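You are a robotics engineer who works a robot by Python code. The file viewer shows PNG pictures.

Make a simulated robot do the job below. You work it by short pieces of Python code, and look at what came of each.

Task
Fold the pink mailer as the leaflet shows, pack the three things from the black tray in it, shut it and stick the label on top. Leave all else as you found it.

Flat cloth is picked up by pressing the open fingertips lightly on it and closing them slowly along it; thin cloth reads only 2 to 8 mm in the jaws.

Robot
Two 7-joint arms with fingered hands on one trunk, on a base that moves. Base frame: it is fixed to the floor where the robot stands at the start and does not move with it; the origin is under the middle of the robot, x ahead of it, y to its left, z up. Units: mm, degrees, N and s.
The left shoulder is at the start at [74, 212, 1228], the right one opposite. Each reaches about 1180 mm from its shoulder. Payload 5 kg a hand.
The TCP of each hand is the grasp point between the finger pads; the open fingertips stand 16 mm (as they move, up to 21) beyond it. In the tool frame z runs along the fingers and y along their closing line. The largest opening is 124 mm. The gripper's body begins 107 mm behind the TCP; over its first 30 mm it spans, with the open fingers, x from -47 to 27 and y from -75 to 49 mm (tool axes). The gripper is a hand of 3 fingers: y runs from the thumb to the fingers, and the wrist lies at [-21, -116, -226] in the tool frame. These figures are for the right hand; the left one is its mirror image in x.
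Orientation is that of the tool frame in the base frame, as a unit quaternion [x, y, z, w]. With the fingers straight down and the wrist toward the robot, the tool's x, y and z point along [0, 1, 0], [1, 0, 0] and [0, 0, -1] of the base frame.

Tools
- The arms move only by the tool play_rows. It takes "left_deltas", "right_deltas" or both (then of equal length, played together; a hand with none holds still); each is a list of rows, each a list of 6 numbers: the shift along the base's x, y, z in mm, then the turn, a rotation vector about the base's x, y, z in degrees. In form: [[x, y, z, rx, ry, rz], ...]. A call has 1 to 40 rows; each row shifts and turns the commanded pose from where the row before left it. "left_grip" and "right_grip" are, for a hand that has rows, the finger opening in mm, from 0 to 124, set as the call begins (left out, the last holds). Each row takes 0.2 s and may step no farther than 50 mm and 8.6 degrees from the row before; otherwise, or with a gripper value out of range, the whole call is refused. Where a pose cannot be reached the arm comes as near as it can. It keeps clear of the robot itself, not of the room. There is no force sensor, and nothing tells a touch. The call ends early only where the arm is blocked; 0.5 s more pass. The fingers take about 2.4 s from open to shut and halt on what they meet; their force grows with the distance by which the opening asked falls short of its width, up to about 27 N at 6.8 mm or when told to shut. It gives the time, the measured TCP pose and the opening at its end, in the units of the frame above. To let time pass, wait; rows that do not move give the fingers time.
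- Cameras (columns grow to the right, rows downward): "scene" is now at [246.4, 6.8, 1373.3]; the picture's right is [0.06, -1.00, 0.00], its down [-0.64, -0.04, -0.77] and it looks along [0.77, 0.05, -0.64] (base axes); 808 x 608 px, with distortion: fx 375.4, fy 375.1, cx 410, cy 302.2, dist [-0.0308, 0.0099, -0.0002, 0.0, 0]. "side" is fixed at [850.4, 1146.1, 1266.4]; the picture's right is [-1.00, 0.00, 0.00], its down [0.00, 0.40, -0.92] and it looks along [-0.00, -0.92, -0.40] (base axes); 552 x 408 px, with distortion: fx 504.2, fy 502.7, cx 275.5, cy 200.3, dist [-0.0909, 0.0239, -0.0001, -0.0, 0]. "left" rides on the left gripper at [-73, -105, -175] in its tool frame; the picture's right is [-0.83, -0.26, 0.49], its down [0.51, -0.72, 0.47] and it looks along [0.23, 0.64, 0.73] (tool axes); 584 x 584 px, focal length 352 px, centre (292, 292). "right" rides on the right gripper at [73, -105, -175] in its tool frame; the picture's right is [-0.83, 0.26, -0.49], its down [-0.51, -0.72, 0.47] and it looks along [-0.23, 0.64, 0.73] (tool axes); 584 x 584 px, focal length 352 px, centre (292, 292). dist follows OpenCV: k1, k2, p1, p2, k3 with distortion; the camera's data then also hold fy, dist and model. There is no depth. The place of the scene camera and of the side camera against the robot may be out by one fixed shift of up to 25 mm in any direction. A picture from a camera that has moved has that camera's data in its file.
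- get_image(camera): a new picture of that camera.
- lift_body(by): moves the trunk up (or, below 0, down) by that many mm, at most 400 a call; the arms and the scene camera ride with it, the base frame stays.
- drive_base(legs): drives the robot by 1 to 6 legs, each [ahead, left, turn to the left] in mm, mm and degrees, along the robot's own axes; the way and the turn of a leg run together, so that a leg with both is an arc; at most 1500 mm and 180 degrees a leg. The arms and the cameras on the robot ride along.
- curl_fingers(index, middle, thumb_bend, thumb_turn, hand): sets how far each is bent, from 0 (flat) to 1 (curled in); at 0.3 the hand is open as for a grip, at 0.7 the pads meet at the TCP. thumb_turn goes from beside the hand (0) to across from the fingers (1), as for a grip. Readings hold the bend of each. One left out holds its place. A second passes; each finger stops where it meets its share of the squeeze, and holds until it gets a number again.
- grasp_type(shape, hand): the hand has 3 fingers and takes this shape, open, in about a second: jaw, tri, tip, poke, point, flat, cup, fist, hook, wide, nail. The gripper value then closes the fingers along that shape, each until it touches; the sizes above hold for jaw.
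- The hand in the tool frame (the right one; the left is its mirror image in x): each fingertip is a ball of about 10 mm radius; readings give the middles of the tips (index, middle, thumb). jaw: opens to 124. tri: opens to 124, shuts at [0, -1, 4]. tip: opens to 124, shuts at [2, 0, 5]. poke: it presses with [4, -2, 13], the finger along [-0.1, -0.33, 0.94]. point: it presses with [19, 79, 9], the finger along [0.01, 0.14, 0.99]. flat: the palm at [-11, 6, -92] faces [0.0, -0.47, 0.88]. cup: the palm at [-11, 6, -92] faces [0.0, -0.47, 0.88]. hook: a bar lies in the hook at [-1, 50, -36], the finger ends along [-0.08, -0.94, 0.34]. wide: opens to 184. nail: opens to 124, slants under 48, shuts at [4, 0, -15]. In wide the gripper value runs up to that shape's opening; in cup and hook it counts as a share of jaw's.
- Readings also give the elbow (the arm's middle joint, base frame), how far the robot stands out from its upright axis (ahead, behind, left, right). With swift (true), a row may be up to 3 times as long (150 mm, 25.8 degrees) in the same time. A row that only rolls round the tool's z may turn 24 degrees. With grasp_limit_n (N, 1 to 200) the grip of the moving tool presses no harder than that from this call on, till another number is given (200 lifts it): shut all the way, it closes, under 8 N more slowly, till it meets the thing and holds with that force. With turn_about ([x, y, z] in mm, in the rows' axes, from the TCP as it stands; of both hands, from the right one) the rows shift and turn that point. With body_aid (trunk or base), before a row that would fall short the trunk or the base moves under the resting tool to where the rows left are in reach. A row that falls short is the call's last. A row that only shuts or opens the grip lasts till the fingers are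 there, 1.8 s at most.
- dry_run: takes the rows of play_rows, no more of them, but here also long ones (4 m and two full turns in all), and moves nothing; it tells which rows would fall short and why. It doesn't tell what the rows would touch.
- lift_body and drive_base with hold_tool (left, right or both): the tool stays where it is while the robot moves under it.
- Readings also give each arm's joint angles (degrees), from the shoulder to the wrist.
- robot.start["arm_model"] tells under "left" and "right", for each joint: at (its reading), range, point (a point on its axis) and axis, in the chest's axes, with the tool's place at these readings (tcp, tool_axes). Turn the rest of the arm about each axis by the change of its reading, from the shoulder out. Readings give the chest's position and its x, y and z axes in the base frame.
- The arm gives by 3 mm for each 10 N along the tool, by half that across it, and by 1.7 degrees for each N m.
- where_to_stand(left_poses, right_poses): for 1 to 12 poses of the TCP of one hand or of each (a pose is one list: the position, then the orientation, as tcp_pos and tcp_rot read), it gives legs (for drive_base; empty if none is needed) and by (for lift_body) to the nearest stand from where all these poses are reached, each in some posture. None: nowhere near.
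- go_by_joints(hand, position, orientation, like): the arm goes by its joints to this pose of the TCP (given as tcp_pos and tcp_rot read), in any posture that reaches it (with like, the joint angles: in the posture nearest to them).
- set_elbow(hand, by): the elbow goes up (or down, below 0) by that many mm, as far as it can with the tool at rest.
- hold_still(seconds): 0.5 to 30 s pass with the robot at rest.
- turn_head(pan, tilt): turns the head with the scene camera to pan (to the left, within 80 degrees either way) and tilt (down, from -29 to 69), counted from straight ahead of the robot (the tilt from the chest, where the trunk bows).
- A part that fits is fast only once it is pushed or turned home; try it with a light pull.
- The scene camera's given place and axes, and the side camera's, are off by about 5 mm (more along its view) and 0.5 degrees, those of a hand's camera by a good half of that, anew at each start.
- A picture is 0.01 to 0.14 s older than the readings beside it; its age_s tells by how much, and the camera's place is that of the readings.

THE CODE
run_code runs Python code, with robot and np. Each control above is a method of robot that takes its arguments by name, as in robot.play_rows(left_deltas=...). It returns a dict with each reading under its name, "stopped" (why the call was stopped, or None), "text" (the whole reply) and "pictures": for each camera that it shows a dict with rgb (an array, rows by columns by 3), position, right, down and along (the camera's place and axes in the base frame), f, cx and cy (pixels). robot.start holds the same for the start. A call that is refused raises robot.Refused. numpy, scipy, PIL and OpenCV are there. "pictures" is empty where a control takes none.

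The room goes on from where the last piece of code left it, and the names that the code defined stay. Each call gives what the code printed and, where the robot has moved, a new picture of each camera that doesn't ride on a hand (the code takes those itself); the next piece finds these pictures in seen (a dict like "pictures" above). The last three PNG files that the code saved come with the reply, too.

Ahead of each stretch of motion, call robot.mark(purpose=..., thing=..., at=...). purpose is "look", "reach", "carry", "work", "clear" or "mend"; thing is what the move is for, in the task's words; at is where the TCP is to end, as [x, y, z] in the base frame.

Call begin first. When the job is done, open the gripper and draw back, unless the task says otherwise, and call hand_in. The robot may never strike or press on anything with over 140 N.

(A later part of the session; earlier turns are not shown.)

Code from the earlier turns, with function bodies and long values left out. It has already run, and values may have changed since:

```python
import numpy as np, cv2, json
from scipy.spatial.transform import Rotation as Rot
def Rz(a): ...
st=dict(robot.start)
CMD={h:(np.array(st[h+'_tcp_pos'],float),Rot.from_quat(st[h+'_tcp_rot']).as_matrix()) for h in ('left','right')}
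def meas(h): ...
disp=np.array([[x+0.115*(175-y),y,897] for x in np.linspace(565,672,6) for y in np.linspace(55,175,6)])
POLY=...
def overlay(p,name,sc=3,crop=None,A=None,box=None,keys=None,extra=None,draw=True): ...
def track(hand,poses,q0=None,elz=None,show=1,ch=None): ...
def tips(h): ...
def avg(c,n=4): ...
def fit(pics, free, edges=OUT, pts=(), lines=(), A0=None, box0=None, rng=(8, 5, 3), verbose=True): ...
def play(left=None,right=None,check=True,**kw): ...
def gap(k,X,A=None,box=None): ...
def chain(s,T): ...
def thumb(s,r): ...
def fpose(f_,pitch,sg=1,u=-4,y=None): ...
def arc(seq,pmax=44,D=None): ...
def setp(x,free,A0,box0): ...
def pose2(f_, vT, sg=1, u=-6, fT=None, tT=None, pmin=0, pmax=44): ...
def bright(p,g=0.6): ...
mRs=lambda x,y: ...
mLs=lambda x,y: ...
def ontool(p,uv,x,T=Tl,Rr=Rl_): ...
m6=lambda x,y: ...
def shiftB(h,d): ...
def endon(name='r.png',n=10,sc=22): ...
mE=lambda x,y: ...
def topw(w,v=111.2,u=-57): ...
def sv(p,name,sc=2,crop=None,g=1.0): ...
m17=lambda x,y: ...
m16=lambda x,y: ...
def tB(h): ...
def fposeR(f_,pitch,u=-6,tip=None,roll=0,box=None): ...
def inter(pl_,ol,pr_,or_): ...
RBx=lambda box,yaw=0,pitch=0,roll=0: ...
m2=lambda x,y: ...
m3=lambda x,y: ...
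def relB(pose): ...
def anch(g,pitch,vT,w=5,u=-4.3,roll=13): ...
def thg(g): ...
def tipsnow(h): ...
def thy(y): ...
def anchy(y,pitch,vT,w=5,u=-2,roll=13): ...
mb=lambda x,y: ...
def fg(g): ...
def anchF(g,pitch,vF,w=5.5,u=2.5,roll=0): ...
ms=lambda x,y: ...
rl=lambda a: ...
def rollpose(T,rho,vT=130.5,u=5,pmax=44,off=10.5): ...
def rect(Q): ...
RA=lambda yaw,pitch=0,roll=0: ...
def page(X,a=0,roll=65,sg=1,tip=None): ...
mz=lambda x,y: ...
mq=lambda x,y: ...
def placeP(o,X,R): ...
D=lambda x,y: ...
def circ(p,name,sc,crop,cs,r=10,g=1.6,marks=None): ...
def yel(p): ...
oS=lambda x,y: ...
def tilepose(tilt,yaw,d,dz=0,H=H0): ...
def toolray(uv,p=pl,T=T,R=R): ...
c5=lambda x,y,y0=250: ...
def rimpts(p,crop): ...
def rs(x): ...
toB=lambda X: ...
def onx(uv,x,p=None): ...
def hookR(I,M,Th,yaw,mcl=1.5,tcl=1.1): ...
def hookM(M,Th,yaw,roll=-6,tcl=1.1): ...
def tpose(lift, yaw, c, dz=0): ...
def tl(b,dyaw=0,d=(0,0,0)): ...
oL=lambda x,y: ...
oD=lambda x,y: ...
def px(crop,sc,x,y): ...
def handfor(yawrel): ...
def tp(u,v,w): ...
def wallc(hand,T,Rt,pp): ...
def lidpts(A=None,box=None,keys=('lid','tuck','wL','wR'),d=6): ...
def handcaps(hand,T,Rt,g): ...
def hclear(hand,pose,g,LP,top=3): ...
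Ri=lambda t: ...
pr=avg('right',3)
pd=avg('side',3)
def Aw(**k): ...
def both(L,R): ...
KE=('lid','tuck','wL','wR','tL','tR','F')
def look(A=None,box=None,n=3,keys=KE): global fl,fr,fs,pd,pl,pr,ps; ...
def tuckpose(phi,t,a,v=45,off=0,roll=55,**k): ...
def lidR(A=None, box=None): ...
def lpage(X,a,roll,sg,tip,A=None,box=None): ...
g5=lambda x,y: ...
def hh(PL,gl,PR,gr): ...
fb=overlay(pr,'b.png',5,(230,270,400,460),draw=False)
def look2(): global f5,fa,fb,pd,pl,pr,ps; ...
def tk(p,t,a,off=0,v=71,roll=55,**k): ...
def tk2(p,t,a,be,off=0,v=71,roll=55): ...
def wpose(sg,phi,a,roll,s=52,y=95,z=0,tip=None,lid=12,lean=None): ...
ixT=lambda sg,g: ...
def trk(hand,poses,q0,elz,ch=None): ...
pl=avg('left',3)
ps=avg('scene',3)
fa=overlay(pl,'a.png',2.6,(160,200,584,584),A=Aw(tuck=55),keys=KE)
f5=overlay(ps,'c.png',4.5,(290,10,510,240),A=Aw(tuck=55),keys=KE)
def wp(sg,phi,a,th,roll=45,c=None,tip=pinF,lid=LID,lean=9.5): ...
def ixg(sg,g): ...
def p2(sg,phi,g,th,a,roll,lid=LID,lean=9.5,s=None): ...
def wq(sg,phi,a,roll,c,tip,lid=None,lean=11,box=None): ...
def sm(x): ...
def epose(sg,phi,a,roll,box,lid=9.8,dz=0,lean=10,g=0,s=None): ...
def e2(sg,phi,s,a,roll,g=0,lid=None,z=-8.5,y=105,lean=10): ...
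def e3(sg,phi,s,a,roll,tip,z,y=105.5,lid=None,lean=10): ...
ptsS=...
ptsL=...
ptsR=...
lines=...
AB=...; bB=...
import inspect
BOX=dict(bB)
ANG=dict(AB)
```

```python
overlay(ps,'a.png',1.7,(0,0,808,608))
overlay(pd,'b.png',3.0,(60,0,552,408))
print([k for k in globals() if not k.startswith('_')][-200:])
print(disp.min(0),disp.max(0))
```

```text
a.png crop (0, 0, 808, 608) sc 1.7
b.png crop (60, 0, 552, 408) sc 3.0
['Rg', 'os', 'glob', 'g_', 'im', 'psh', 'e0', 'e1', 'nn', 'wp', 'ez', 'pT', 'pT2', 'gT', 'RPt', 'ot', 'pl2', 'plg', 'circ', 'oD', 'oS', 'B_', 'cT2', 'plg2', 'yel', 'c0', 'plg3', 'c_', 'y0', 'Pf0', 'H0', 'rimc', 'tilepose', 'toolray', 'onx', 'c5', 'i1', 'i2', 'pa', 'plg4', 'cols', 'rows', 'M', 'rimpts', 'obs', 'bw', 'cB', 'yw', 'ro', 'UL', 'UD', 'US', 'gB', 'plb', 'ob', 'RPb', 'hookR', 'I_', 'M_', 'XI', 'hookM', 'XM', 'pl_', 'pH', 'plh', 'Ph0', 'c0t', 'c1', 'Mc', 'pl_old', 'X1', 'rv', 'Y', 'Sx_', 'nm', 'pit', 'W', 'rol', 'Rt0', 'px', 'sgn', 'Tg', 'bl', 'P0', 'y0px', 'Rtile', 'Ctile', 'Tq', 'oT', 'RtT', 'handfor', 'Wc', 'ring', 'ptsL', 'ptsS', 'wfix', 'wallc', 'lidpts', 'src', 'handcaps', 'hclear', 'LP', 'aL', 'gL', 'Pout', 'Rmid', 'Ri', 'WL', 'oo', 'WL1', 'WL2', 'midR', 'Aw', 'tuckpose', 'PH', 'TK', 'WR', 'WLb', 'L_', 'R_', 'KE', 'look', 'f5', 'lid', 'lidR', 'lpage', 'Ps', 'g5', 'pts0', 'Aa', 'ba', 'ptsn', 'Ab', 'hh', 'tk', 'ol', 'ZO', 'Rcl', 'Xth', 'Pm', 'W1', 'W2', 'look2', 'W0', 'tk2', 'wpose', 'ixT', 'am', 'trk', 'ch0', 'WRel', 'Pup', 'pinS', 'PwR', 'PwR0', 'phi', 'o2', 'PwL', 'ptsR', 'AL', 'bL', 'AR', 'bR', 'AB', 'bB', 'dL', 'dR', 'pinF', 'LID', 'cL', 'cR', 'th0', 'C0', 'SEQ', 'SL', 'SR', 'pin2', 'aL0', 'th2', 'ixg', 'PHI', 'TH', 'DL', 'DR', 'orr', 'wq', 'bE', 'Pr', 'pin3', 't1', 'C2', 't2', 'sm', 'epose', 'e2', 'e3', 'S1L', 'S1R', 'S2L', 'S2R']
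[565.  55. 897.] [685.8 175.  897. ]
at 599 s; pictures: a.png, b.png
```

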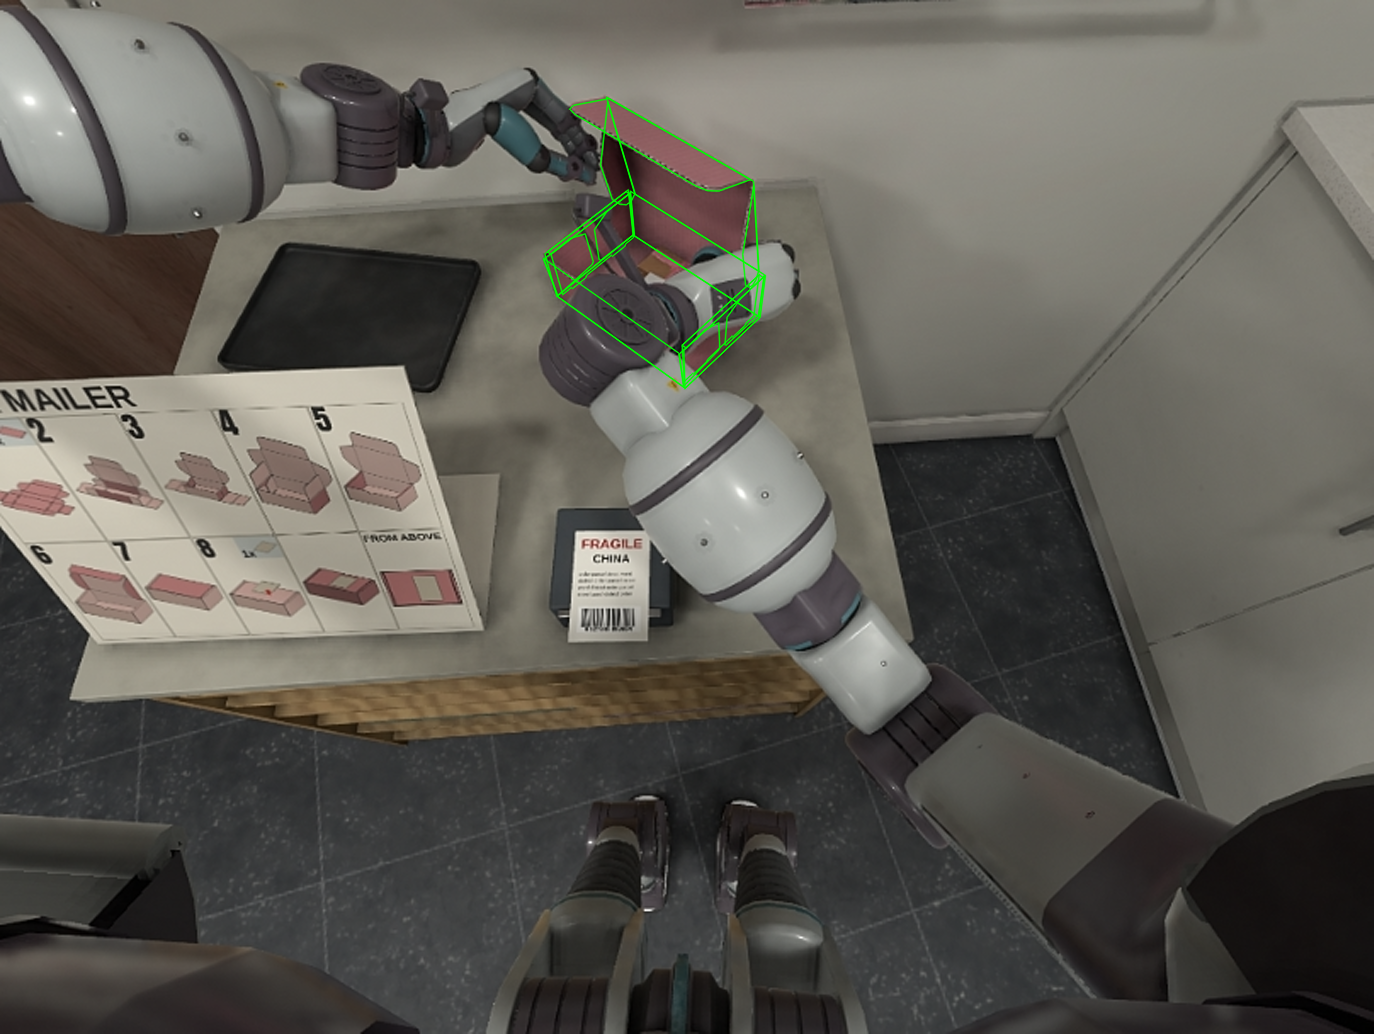

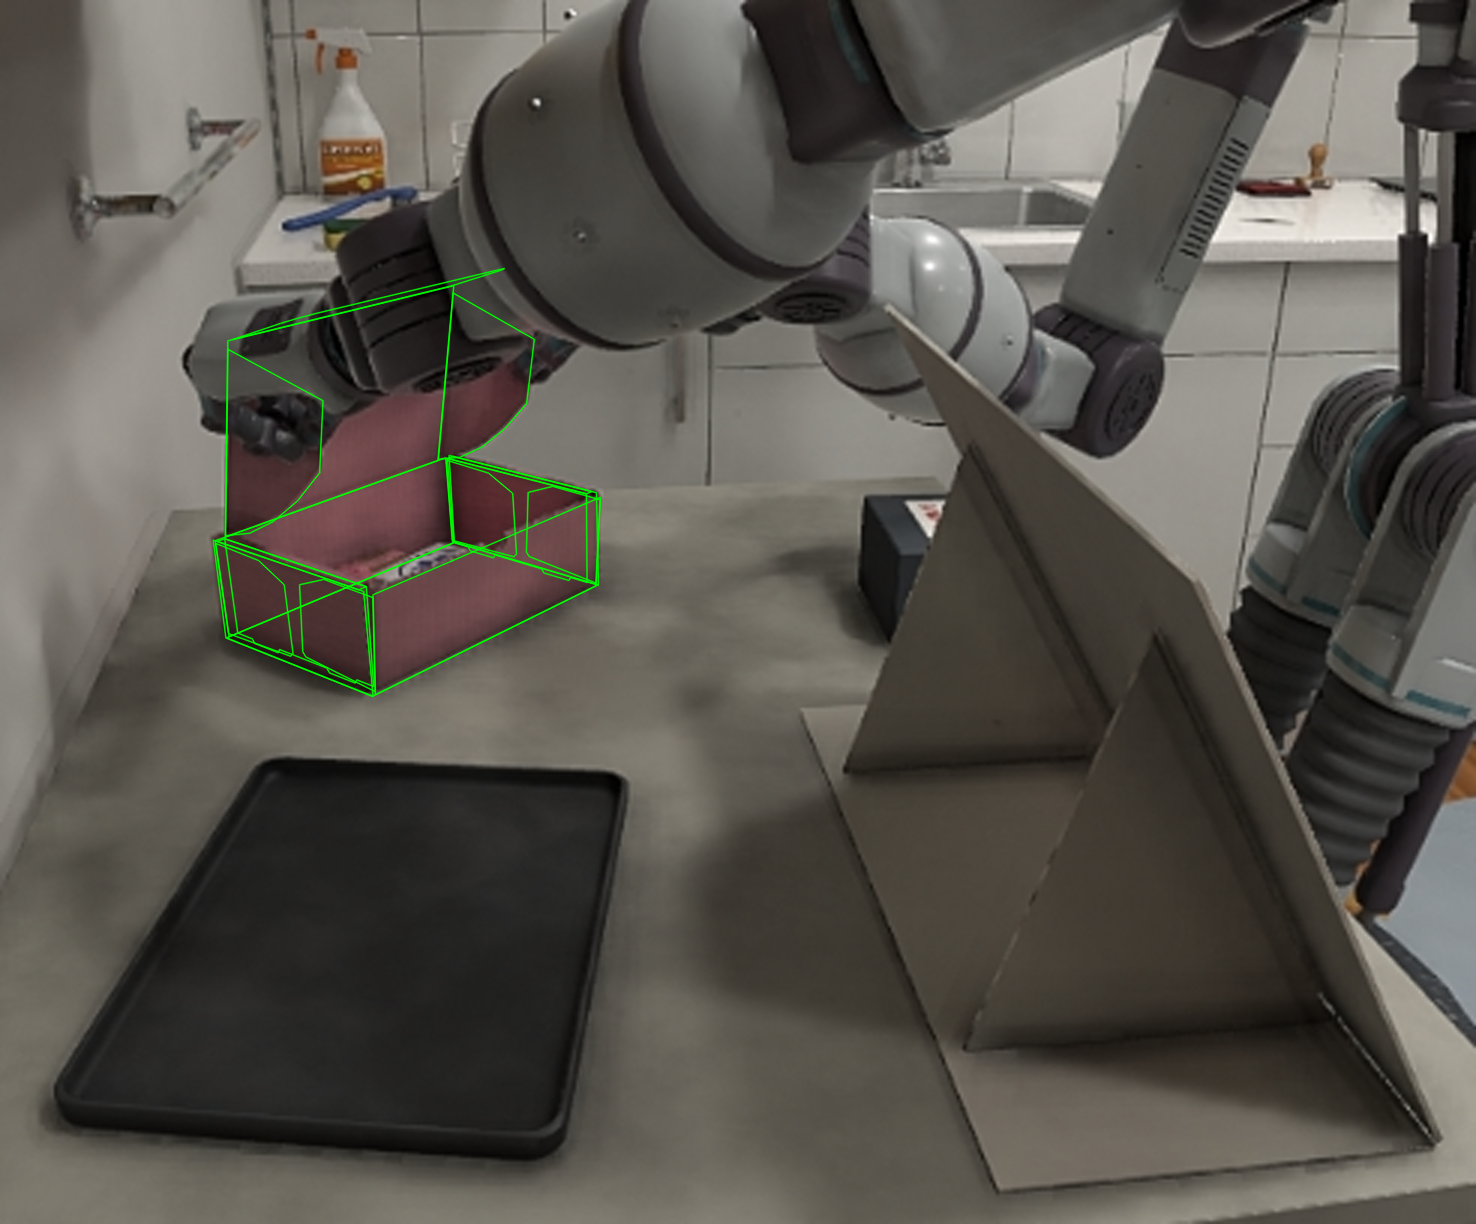

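```python
def wpz(sg,phi,s,a,roll,g,z=-10,y=105,lid=None,box=None,lean=10): return wq(sg,phi,a,roll,(s,y,z),ixg(sg,g),lid=lid,lean=lean,box=box)
def bsh(du=0,dv=0,dth=0,box=None):
    box=box or BOX; return {'C':box['C']+Rz(box['th'])@np.array([du,dv,0.]),'th':box['th']+dth}
def pdiff(p,q): return (p[0]-q[0]).round(1),np.degrees(Rot.from_matrix(p[1]@q[1].T).as_rotvec()).round(1)
print(pdiff(wpz(-1,120,50,31,40,0,-11.7,104.5),CMD['left']),pdiff(wpz(1,62,49.6,49,46,0,-9.8,105),CMD['right']))
print(pdiff(meas('left'),CMD['left']),pdiff(meas('right'),CMD['right']))
print(np.array(st['left_fingertips']),np.array(st['right_fingertips']))
G=[13,24,35,46,55,55,55,55]
PR_=[70,78,85,91,96,100,103,105]; PL_=[119,117,115,113,111,109,108,107]; DV=[-1,-3,-6,-9,-12,-14,-15,-15]
S2L=[wpz(-1,pl_,50,31,40,g,-11,104.5,box=bsh(0,dv)) for pl_,g,dv in zip(PL_,G,DV)]
S2R=[wpz(1,pr_,50,49-11*(i+1)/8,46,g,-10,105,box=bsh(0,dv)) for i,(pr_,g,dv) in enumerate(zip(PR_,G,DV))]
track('left',S2L);track('right',S2R)
for i in range(8):
    LP=lidpts(Aw(wL=PL_[i],wR=PR_[i]),bsh(0,DV[i]))
    print(i,hclear('left',S2L[i],G[i],LP),hclear('right',S2R[i],G[i],LP),hh(S2L[i],G[i],S2R[i],G[i]))
```

```text
(array([ 0.1,  2.6, -2.4]), array([-0. ,  0. , -0.1])) (array([ 1.2, -4.3,  0.8]), array([-0. , -0. , -0.3]))
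(array([ 0.3,  1.8, -2.6]), array([-0. ,  0. ,  0.1])) (array([-0.3, -3.2,  0.3]), array([-0. , -0.1,  0. ]))
[[-7.9  7.1  4.3]
 [15.1  4.6  4. ]
 [ 1.  -7.7  2.2]] [[  9.5   8.6   5.9]
 [-16.2   5.    2.3]
 [ -0.1 -10.9   3.2]]
0 [1071.  180.  985.] [  90.   51. -111.   87.   -8.    7.  143.] 0.0 [ 626.  582. 1316.] {'leaf': (90, 'bulb'), 'shelf': (109, 'bulb')}
1 [1065.  181.  984.] [  90.   52. -111.   88.   -8.    7.  143.] 0.0 [ 622.  586. 1316.] {'leaf': (86, 'bulb'), 'shelf': (114, 'bulb')}
2 [1058.  181.  983.] [  90.   52. -111.   89.   -8.    6.  142.] 0.0 [ 618.  590. 1316.] {'leaf': (81, 'bulb'), 'shelf': (119, 'bulb')}
3 [1051.  181.  982.] [  90.   53. -111.   91.   -9.    5.  142.] 0.0 [ 614.  593. 1316.] {'leaf': (77, 'bulb')}
4 [1045.  181.  981.] [  89.   53. -111.   92.   -9.    5.  142.] 0.0 [ 611.  596. 1315.] {'leaf': (74, 'bulb')}
5 [1045.  181.  981.] [  89.   53. -111.   92.   -9.    5.  142.] 0.0 [ 611.  596. 1315.] {'leaf': (73, 'bulb')}
6 [1044.  181.  981.] [  89.   53. -111.   92.   -9.    5.  142.] 0.0 [ 611.  596. 1315.] {'leaf': (73, 'bulb')}
7 [1045.  181.  981.] [  89.   53. -111.   92.   -9.    5.  142.] 0.0 [ 611.  596. 1315.] {'leaf': (73, 'bulb')}
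0 [940.   1. 985.] [  23.    2.  -43.  108.  -55. -100.  126.] 0.0 [ 458. -185.  920.] {'leaf': (97, 'wrist'), 'disp': (59, 'bulb')}
1 [939.  12. 984.] [  23.    2.  -44.  107.  -55. -100.  125.] 0.0 [ 459. -183.  920.] {'leaf': (90, 'wrist'), 'disp': (56, 'bulb')}
2 [938.  21. 983.] [ 23.   2. -45. 107. -54. -99. 125.] 0.0 [ 459. -182.  920.] {'leaf': (84, 'wrist'), 'disp': (54, 'bulb')}
3 [937.  29. 982.] [ 23.   2. -45. 107. -54. -99. 125.] 0.0 [ 459. -182.  920.] {'leaf': (80, 'wrist'), 'disp': (53, 'bulb')}
4 [936.  35. 981.] [ 23.   2. -46. 107. -54. -98. 124.] 0.0 [ 459. -183.  920.] {'leaf': (79, 'wrist'), 'disp': (52, 'bulb')}
5 [936.  36. 981.] [ 23.   2. -46. 108. -53. -97. 123.] 0.0 [ 457. -186.  919.] {'leaf': (82, 'wrist'), 'disp': (54, 'bulb')}
6 [936.  37. 981.] [ 23.   3. -46. 109. -52. -96. 123.] 0.0 [ 455. -190.  919.] {'leaf': (86, 'wrist'), 'disp': (56, 'bulb')}
7 [936.  38. 981.] [ 23.   3. -46. 109. -52. -95. 122.] 0.0 [ 454. -193.  918.] {'leaf': (89, 'wrist'), 'disp': (57, 'bulb')}
0 [(-0.4, 'ix3', 'wL'), (10.4, 'th3', 'wL'), (12.3, 'ix2', 'wL')] [(0.7, 'ix3', 'wR'), (4.6, 'th3', 'wR'), (6.8, 'mid3', 'wR')] (142, 'cam', 'cam')
1 [(-0.4, 'ix3', 'wL'), (12.5, 'ix2', 'wL'), (18.1, 'mid3', 'wL')] [(-0.0, 'ix3', 'wR'), (8.8, 'mid3', 'wR'), (12.4, 'ix2', 'wR')] (133, 'cam', 'cam')
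2 [(-0.3, 'ix3', 'wL'), (12.7, 'ix2', 'wL'), (18.1, 'mid3', 'wL')] [(-0.6, 'ix3', 'wR'), (10.2, 'mid3', 'wR'), (13.2, 'ix2', 'wR')] (126, 'cam', 'cam')
3 [(-0.3, 'ix3', 'wL'), (13.0, 'ix2', 'wL'), (17.9, 'mid3', 'wL')] [(-1.0, 'ix3', 'wR'), (11.2, 'mid3', 'wR'), (13.4, 'ix2', 'wR')] (119, 'cam', 'cam')
4 [(-0.3, 'ix3', 'wL'), (13.1, 'ix2', 'wL'), (17.7, 'mid3', 'wL')] [(-1.2, 'ix3', 'wR'), (12.0, 'mid3', 'wR'), (13.6, 'ix2', 'wR')] (112, 'th3', 'th3')
5 [(-0.3, 'ix3', 'wL'), (13.2, 'ix2', 'wL'), (17.5, 'mid3', 'wL')] [(-1.2, 'ix3', 'wR'), (12.9, 'mid3', 'wR'), (14.0, 'ix2', 'wR')] (111, 'th3', 'th3')
6 [(-0.3, 'ix3', 'wL'), (13.2, 'ix2', 'wL'), (17.4, 'mid3', 'wL')] [(-1.2, 'ix3', 'wR'), (13.7, 'mid3', 'wR'), (14.2, 'ix2', 'wR')] (111, 'th3', 'th3')
7 [(-0.3, 'ix3', 'wL'), (13.2, 'ix2', 'wL'), (17.4, 'mid3', 'wL')] [(-1.2, 'ix3', 'wR'), (14.1, 'ix2', 'wR'), (14.2, 'mid3', 'wR')] (111, 'th3', 'th3')
at 599 s; pictures: none, as the robot has not moved
```

```python
robot.mark(purpose='work',thing='lid wings of the pink mailer',at=[float(x) for x in S2R[-1][0]])
r=play(left=S2L,right=S2R,lg=55,rg=55,grasp_limit_n=200)
print(tips('left'),tips('right'))
print(pdiff(meas('left'),CMD['left']),pdiff(meas('right'),CMD['right']))
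look(A=Aw(wL=107,wR=105),box=bsh(0,-15))
```

```text
left tcp [1044.8  181.7  980. ] err [-0.2  0.3 -0.9] [-0.1  0.1  0.1] grip 53.7 elbow [609.7, 595.1, 1314.2] q [88.9, 53.4, -110.8, 91.5, -8.5, 4.9, 141.6]
right tcp [935.3  36.1 980.6] err [-1.2 -1.8 -0.1] [ 0.1  0.  -0.4] grip 58.2 elbow [455.1, -194.7, 920.8] q [22.8, 3.4, -45.6, 109.0, -51.5, -95.3, 122.3]
[[1077.9  168.7  987.6]
 [1084.6  184.3  970.8]
 [1007.8  183.1  972.1]] [[953.8  -2.3 989.5]
 [938.4  -2.7 969.5]
 [929.5  72.2 972. ]]
(array([-0.2,  0.3, -0.9]), array([-0.1,  0.1,  0.1])) (array([-1.2, -1.8, -0.1]), array([ 0.1,  0. , -0.4]))
a.png crop (0, 0, 584, 584) sc 1.7
b.png crop (0, 0, 584, 584) sc 1.7
c.png crop (290, 10, 530, 240) sc 4
at 601 s; pictures: scene, side, a.png, b.png, c.png
```

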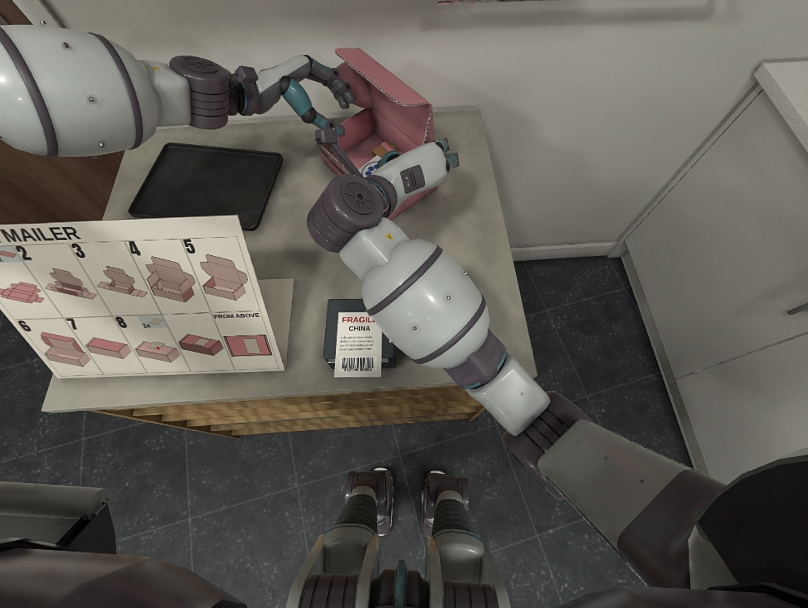

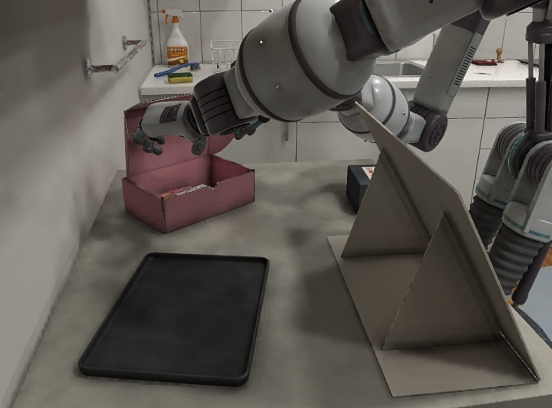

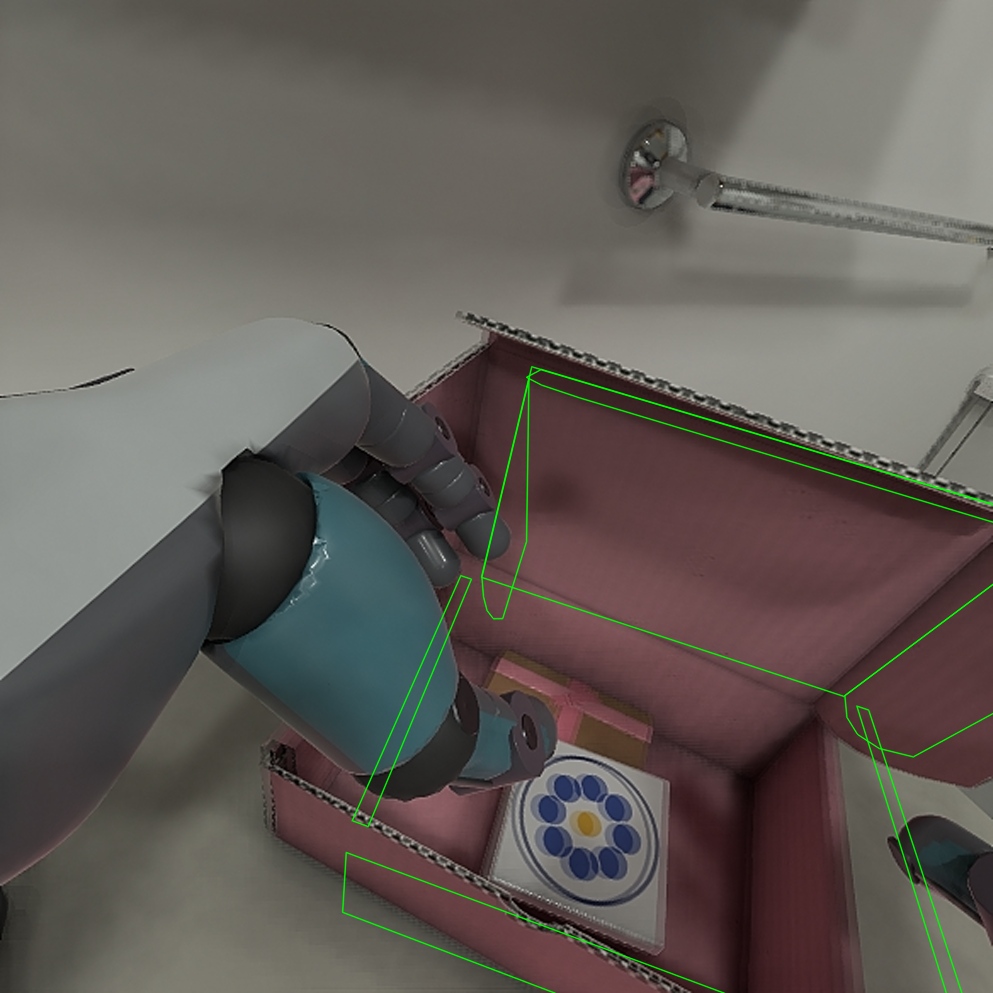

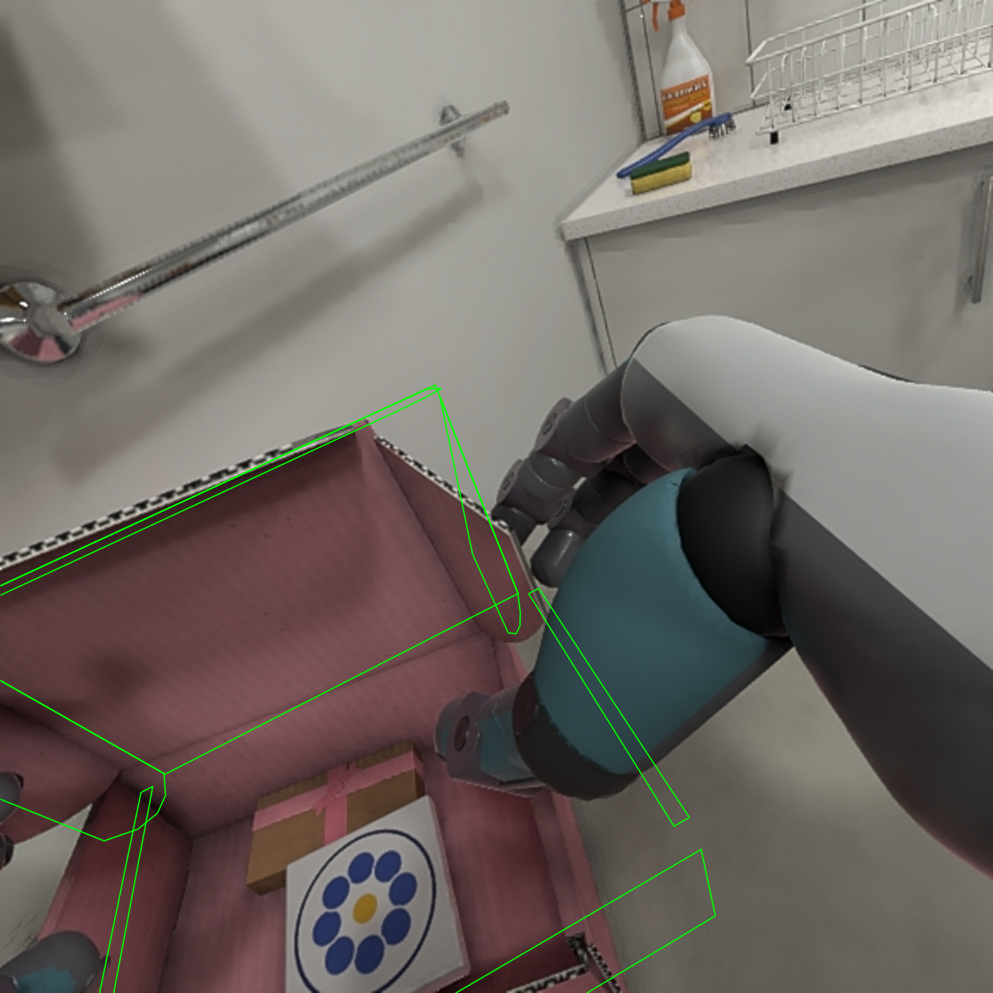

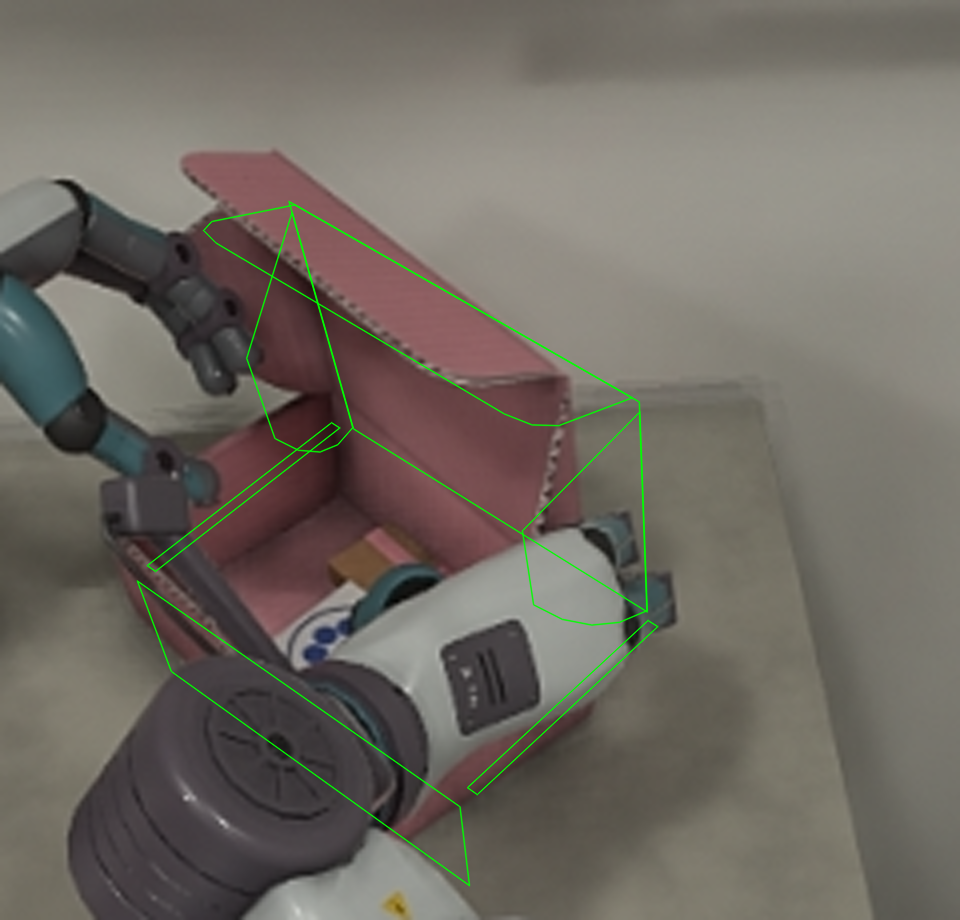

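```python
pl=avg('left',3); ps=avg('scene',3); pr=avg('right',3); pd=avg('side',3)
fa=overlay(pl,'a.png',2.6,(130,160,584,584),draw=False); fb=overlay(pr,'b.png',2.6,(0,200,420,584),draw=False); fd=overlay(pd,'c.png',7,(105,80,275,245),draw=False)
print(np.array(st['left_fingertips']),np.array(st['right_fingertips']))
```

```text
a.png crop (130, 160, 584, 584) sc 2.6
b.png crop (0, 200, 420, 584) sc 2.6
c.png crop (105, 80, 275, 245) sc 7
[[ -8.3  35.1   4.9]
 [ 15.4  37.5   5.6]
 [ -0.2 -37.7   3.5]] [[  8.   42.5   5.2]
 [-16.5  36.6   5.1]
 [ -1.1 -37.3   4.4]]
at 601 s; pictures: a.png, b.png, c.png
```

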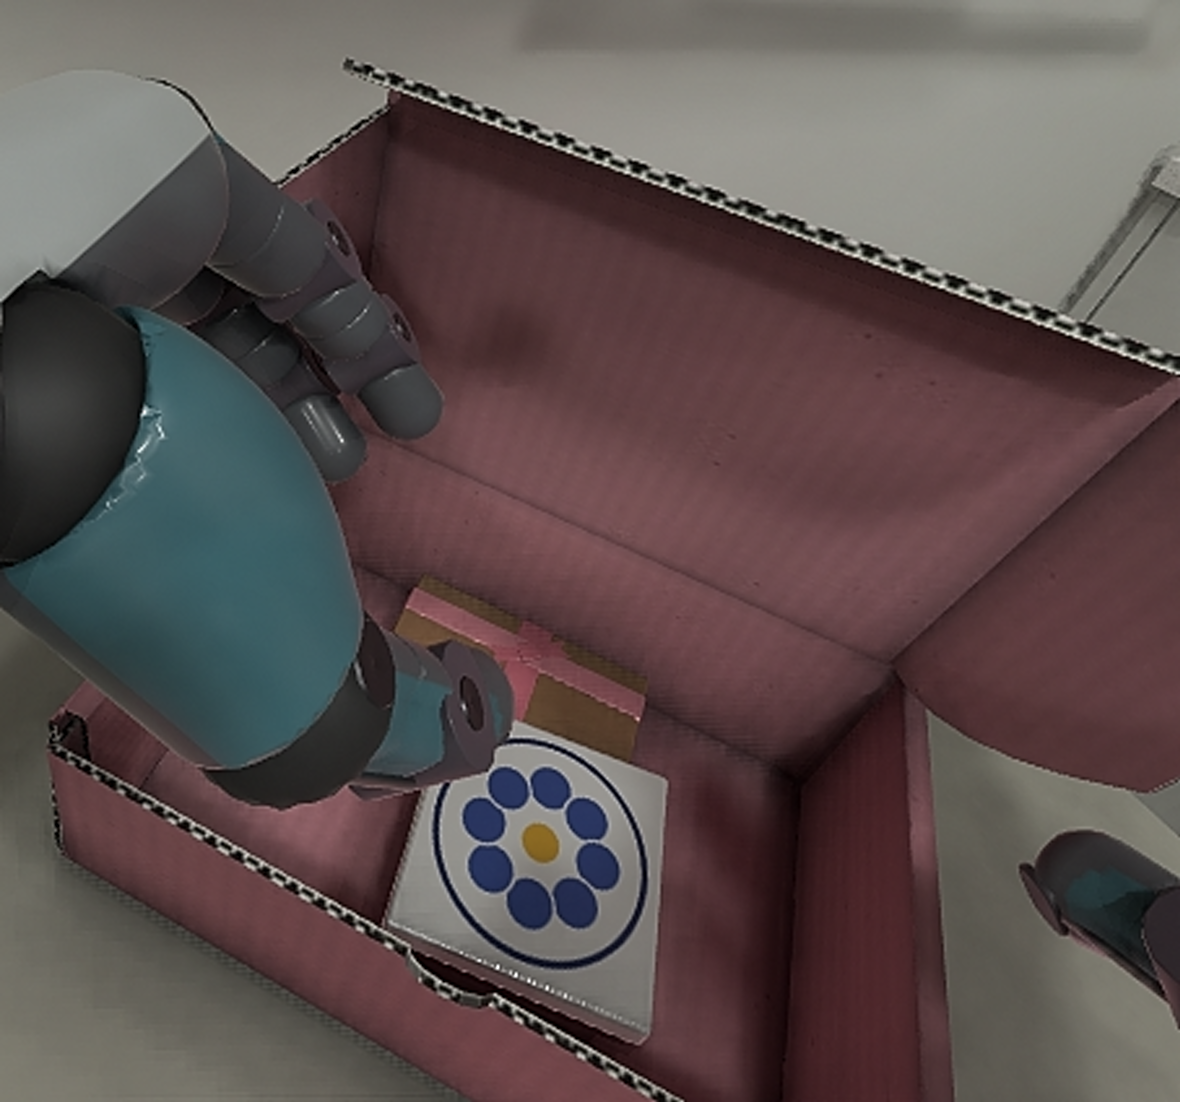

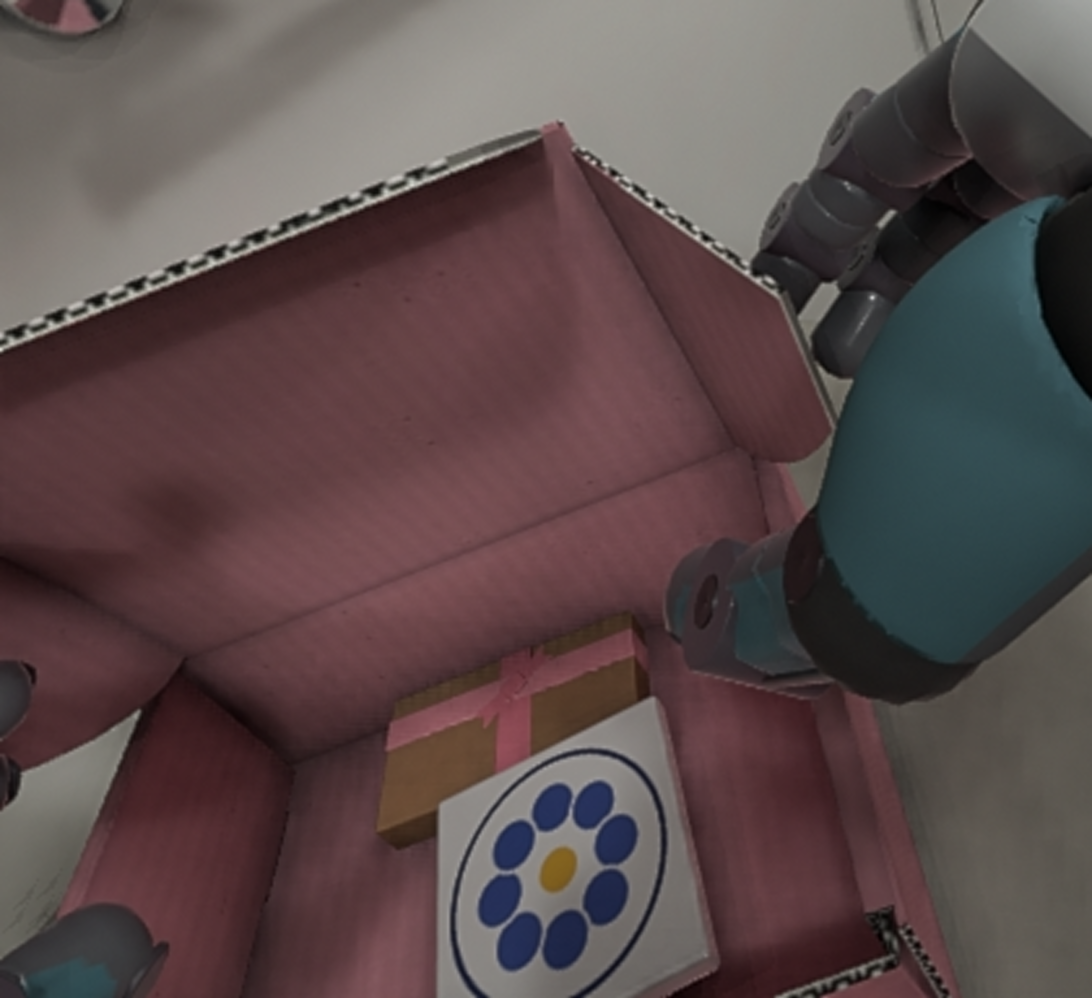

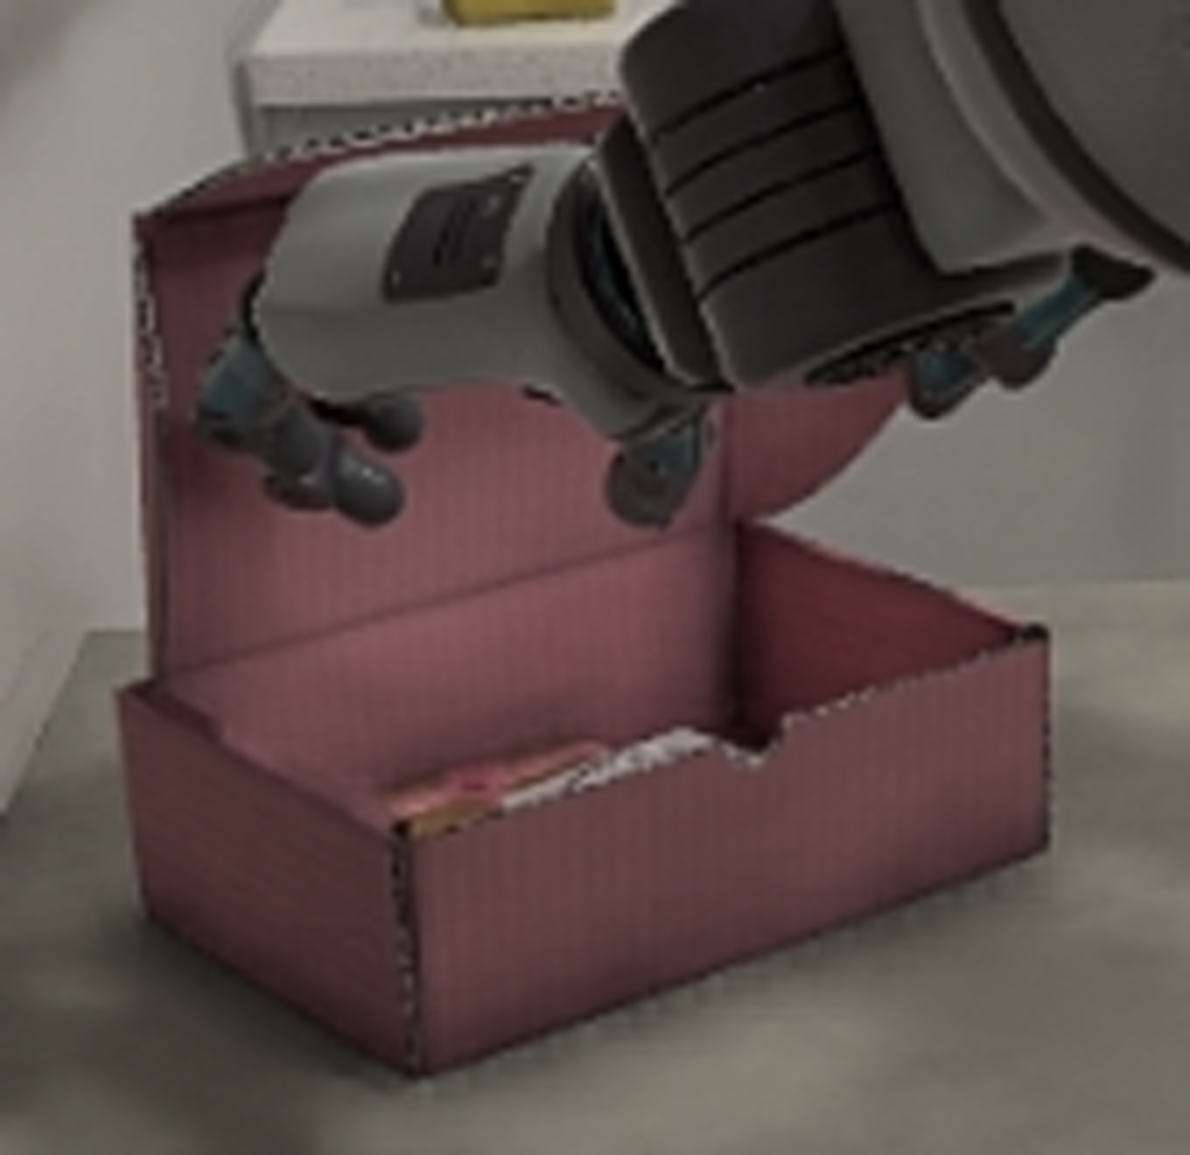

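```python
print(POLY['F'],POLY['K'])
pts=[(pl,'lid',(0,-107),fa(893,666)),(pl,'floor',(76,-108),fa(800,782)),(pl,'lid',(149,107),fa(392,95)),
 (pr,'lid',(0,107),fb(187,660)),(pr,'lid',(0,-107),fb(738,447)),(pr,'lid',(149,-107),fb(560,125)),(pr,'wR',(67,119),fb(783,292)),(pr,'wR',(67,65),fb(832,432)),(pr,'floor',(76,108),fb(293,765)),
 (pl,'floor',(-77,118),fa(62,850)),(pl,'F',(75,-118),fa(55,735))]
lines=[(pl,'wL',(0,-143),(67,-119),fa(285,182)),(pl,'tuck',(70,-85),(70,85),fa(800,232)),(pr,'tuck',(70,-85),(70,85),fb(200,262)),(pr,'wL',(35,-20),(52,-40),fb(50,758))]
AB,bB=fit([],['x','y','th','lid','wL','wR','tuck','F'] if False else None or ['x','y','th','lid','wL','wR','tuck','F'],edges={},pts=pts,lines=lines,A0=Aw(wL=60,wR=70),box0=bsh(20,30,-5))
overlay(pl,'a.png',2.6,(130,160,584,584),A=AB,box=bB,keys=KE); overlay(ps,'b.png',4.5,(280,10,500,240),A=AB,box=bB,keys=KE); overlay(pd,'c.png',7,(105,80,275,245),A=AB,box=bB,keys=KE)
print(gap('wL',tips('left'),AB,bB),gap('wR',tips('right'),AB,bB))
```

```text
[(0, -116), (74.5, -116), (74.5, 116), (0, 116)] [(0, -116), (74.5, -116), (74.5, 116), (0, 116)]
pose [1034.8  121.8  821.6] -46.46 {'lid': 9.6, 'wL': 67.0, 'wR': 56.7, 'tuck': 60.1, 'F': 87.5} rms 1.1 []
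[-2.7 -2.1 -1.7 -1.7  2.3 -4.5  2.1  0.2  0.5  0.8  0.3 -0.  -0.3  1.8  2.1 -0.5  5.6  0.2  0.6  1.5 -2.3 -0.9 -0.3 -2.8  1.5  1.7]
a.png crop (130, 160, 584, 584) sc 2.6
b.png crop (280, 10, 500, 240) sc 4.5
c.png crop (105, 80, 275, 245) sc 7
[[  46.7 -102.4   67. ]
 [  61.   -86.7   56.2]
 [  86.2  -95.4  128.3]] [[ 46.2  98.7 -14.2]
 [ 63.4  80.5 -16.6]
 [ 88.3  91.5  53.8]]
at 601 s; pictures: a.png, b.png, c.png
```

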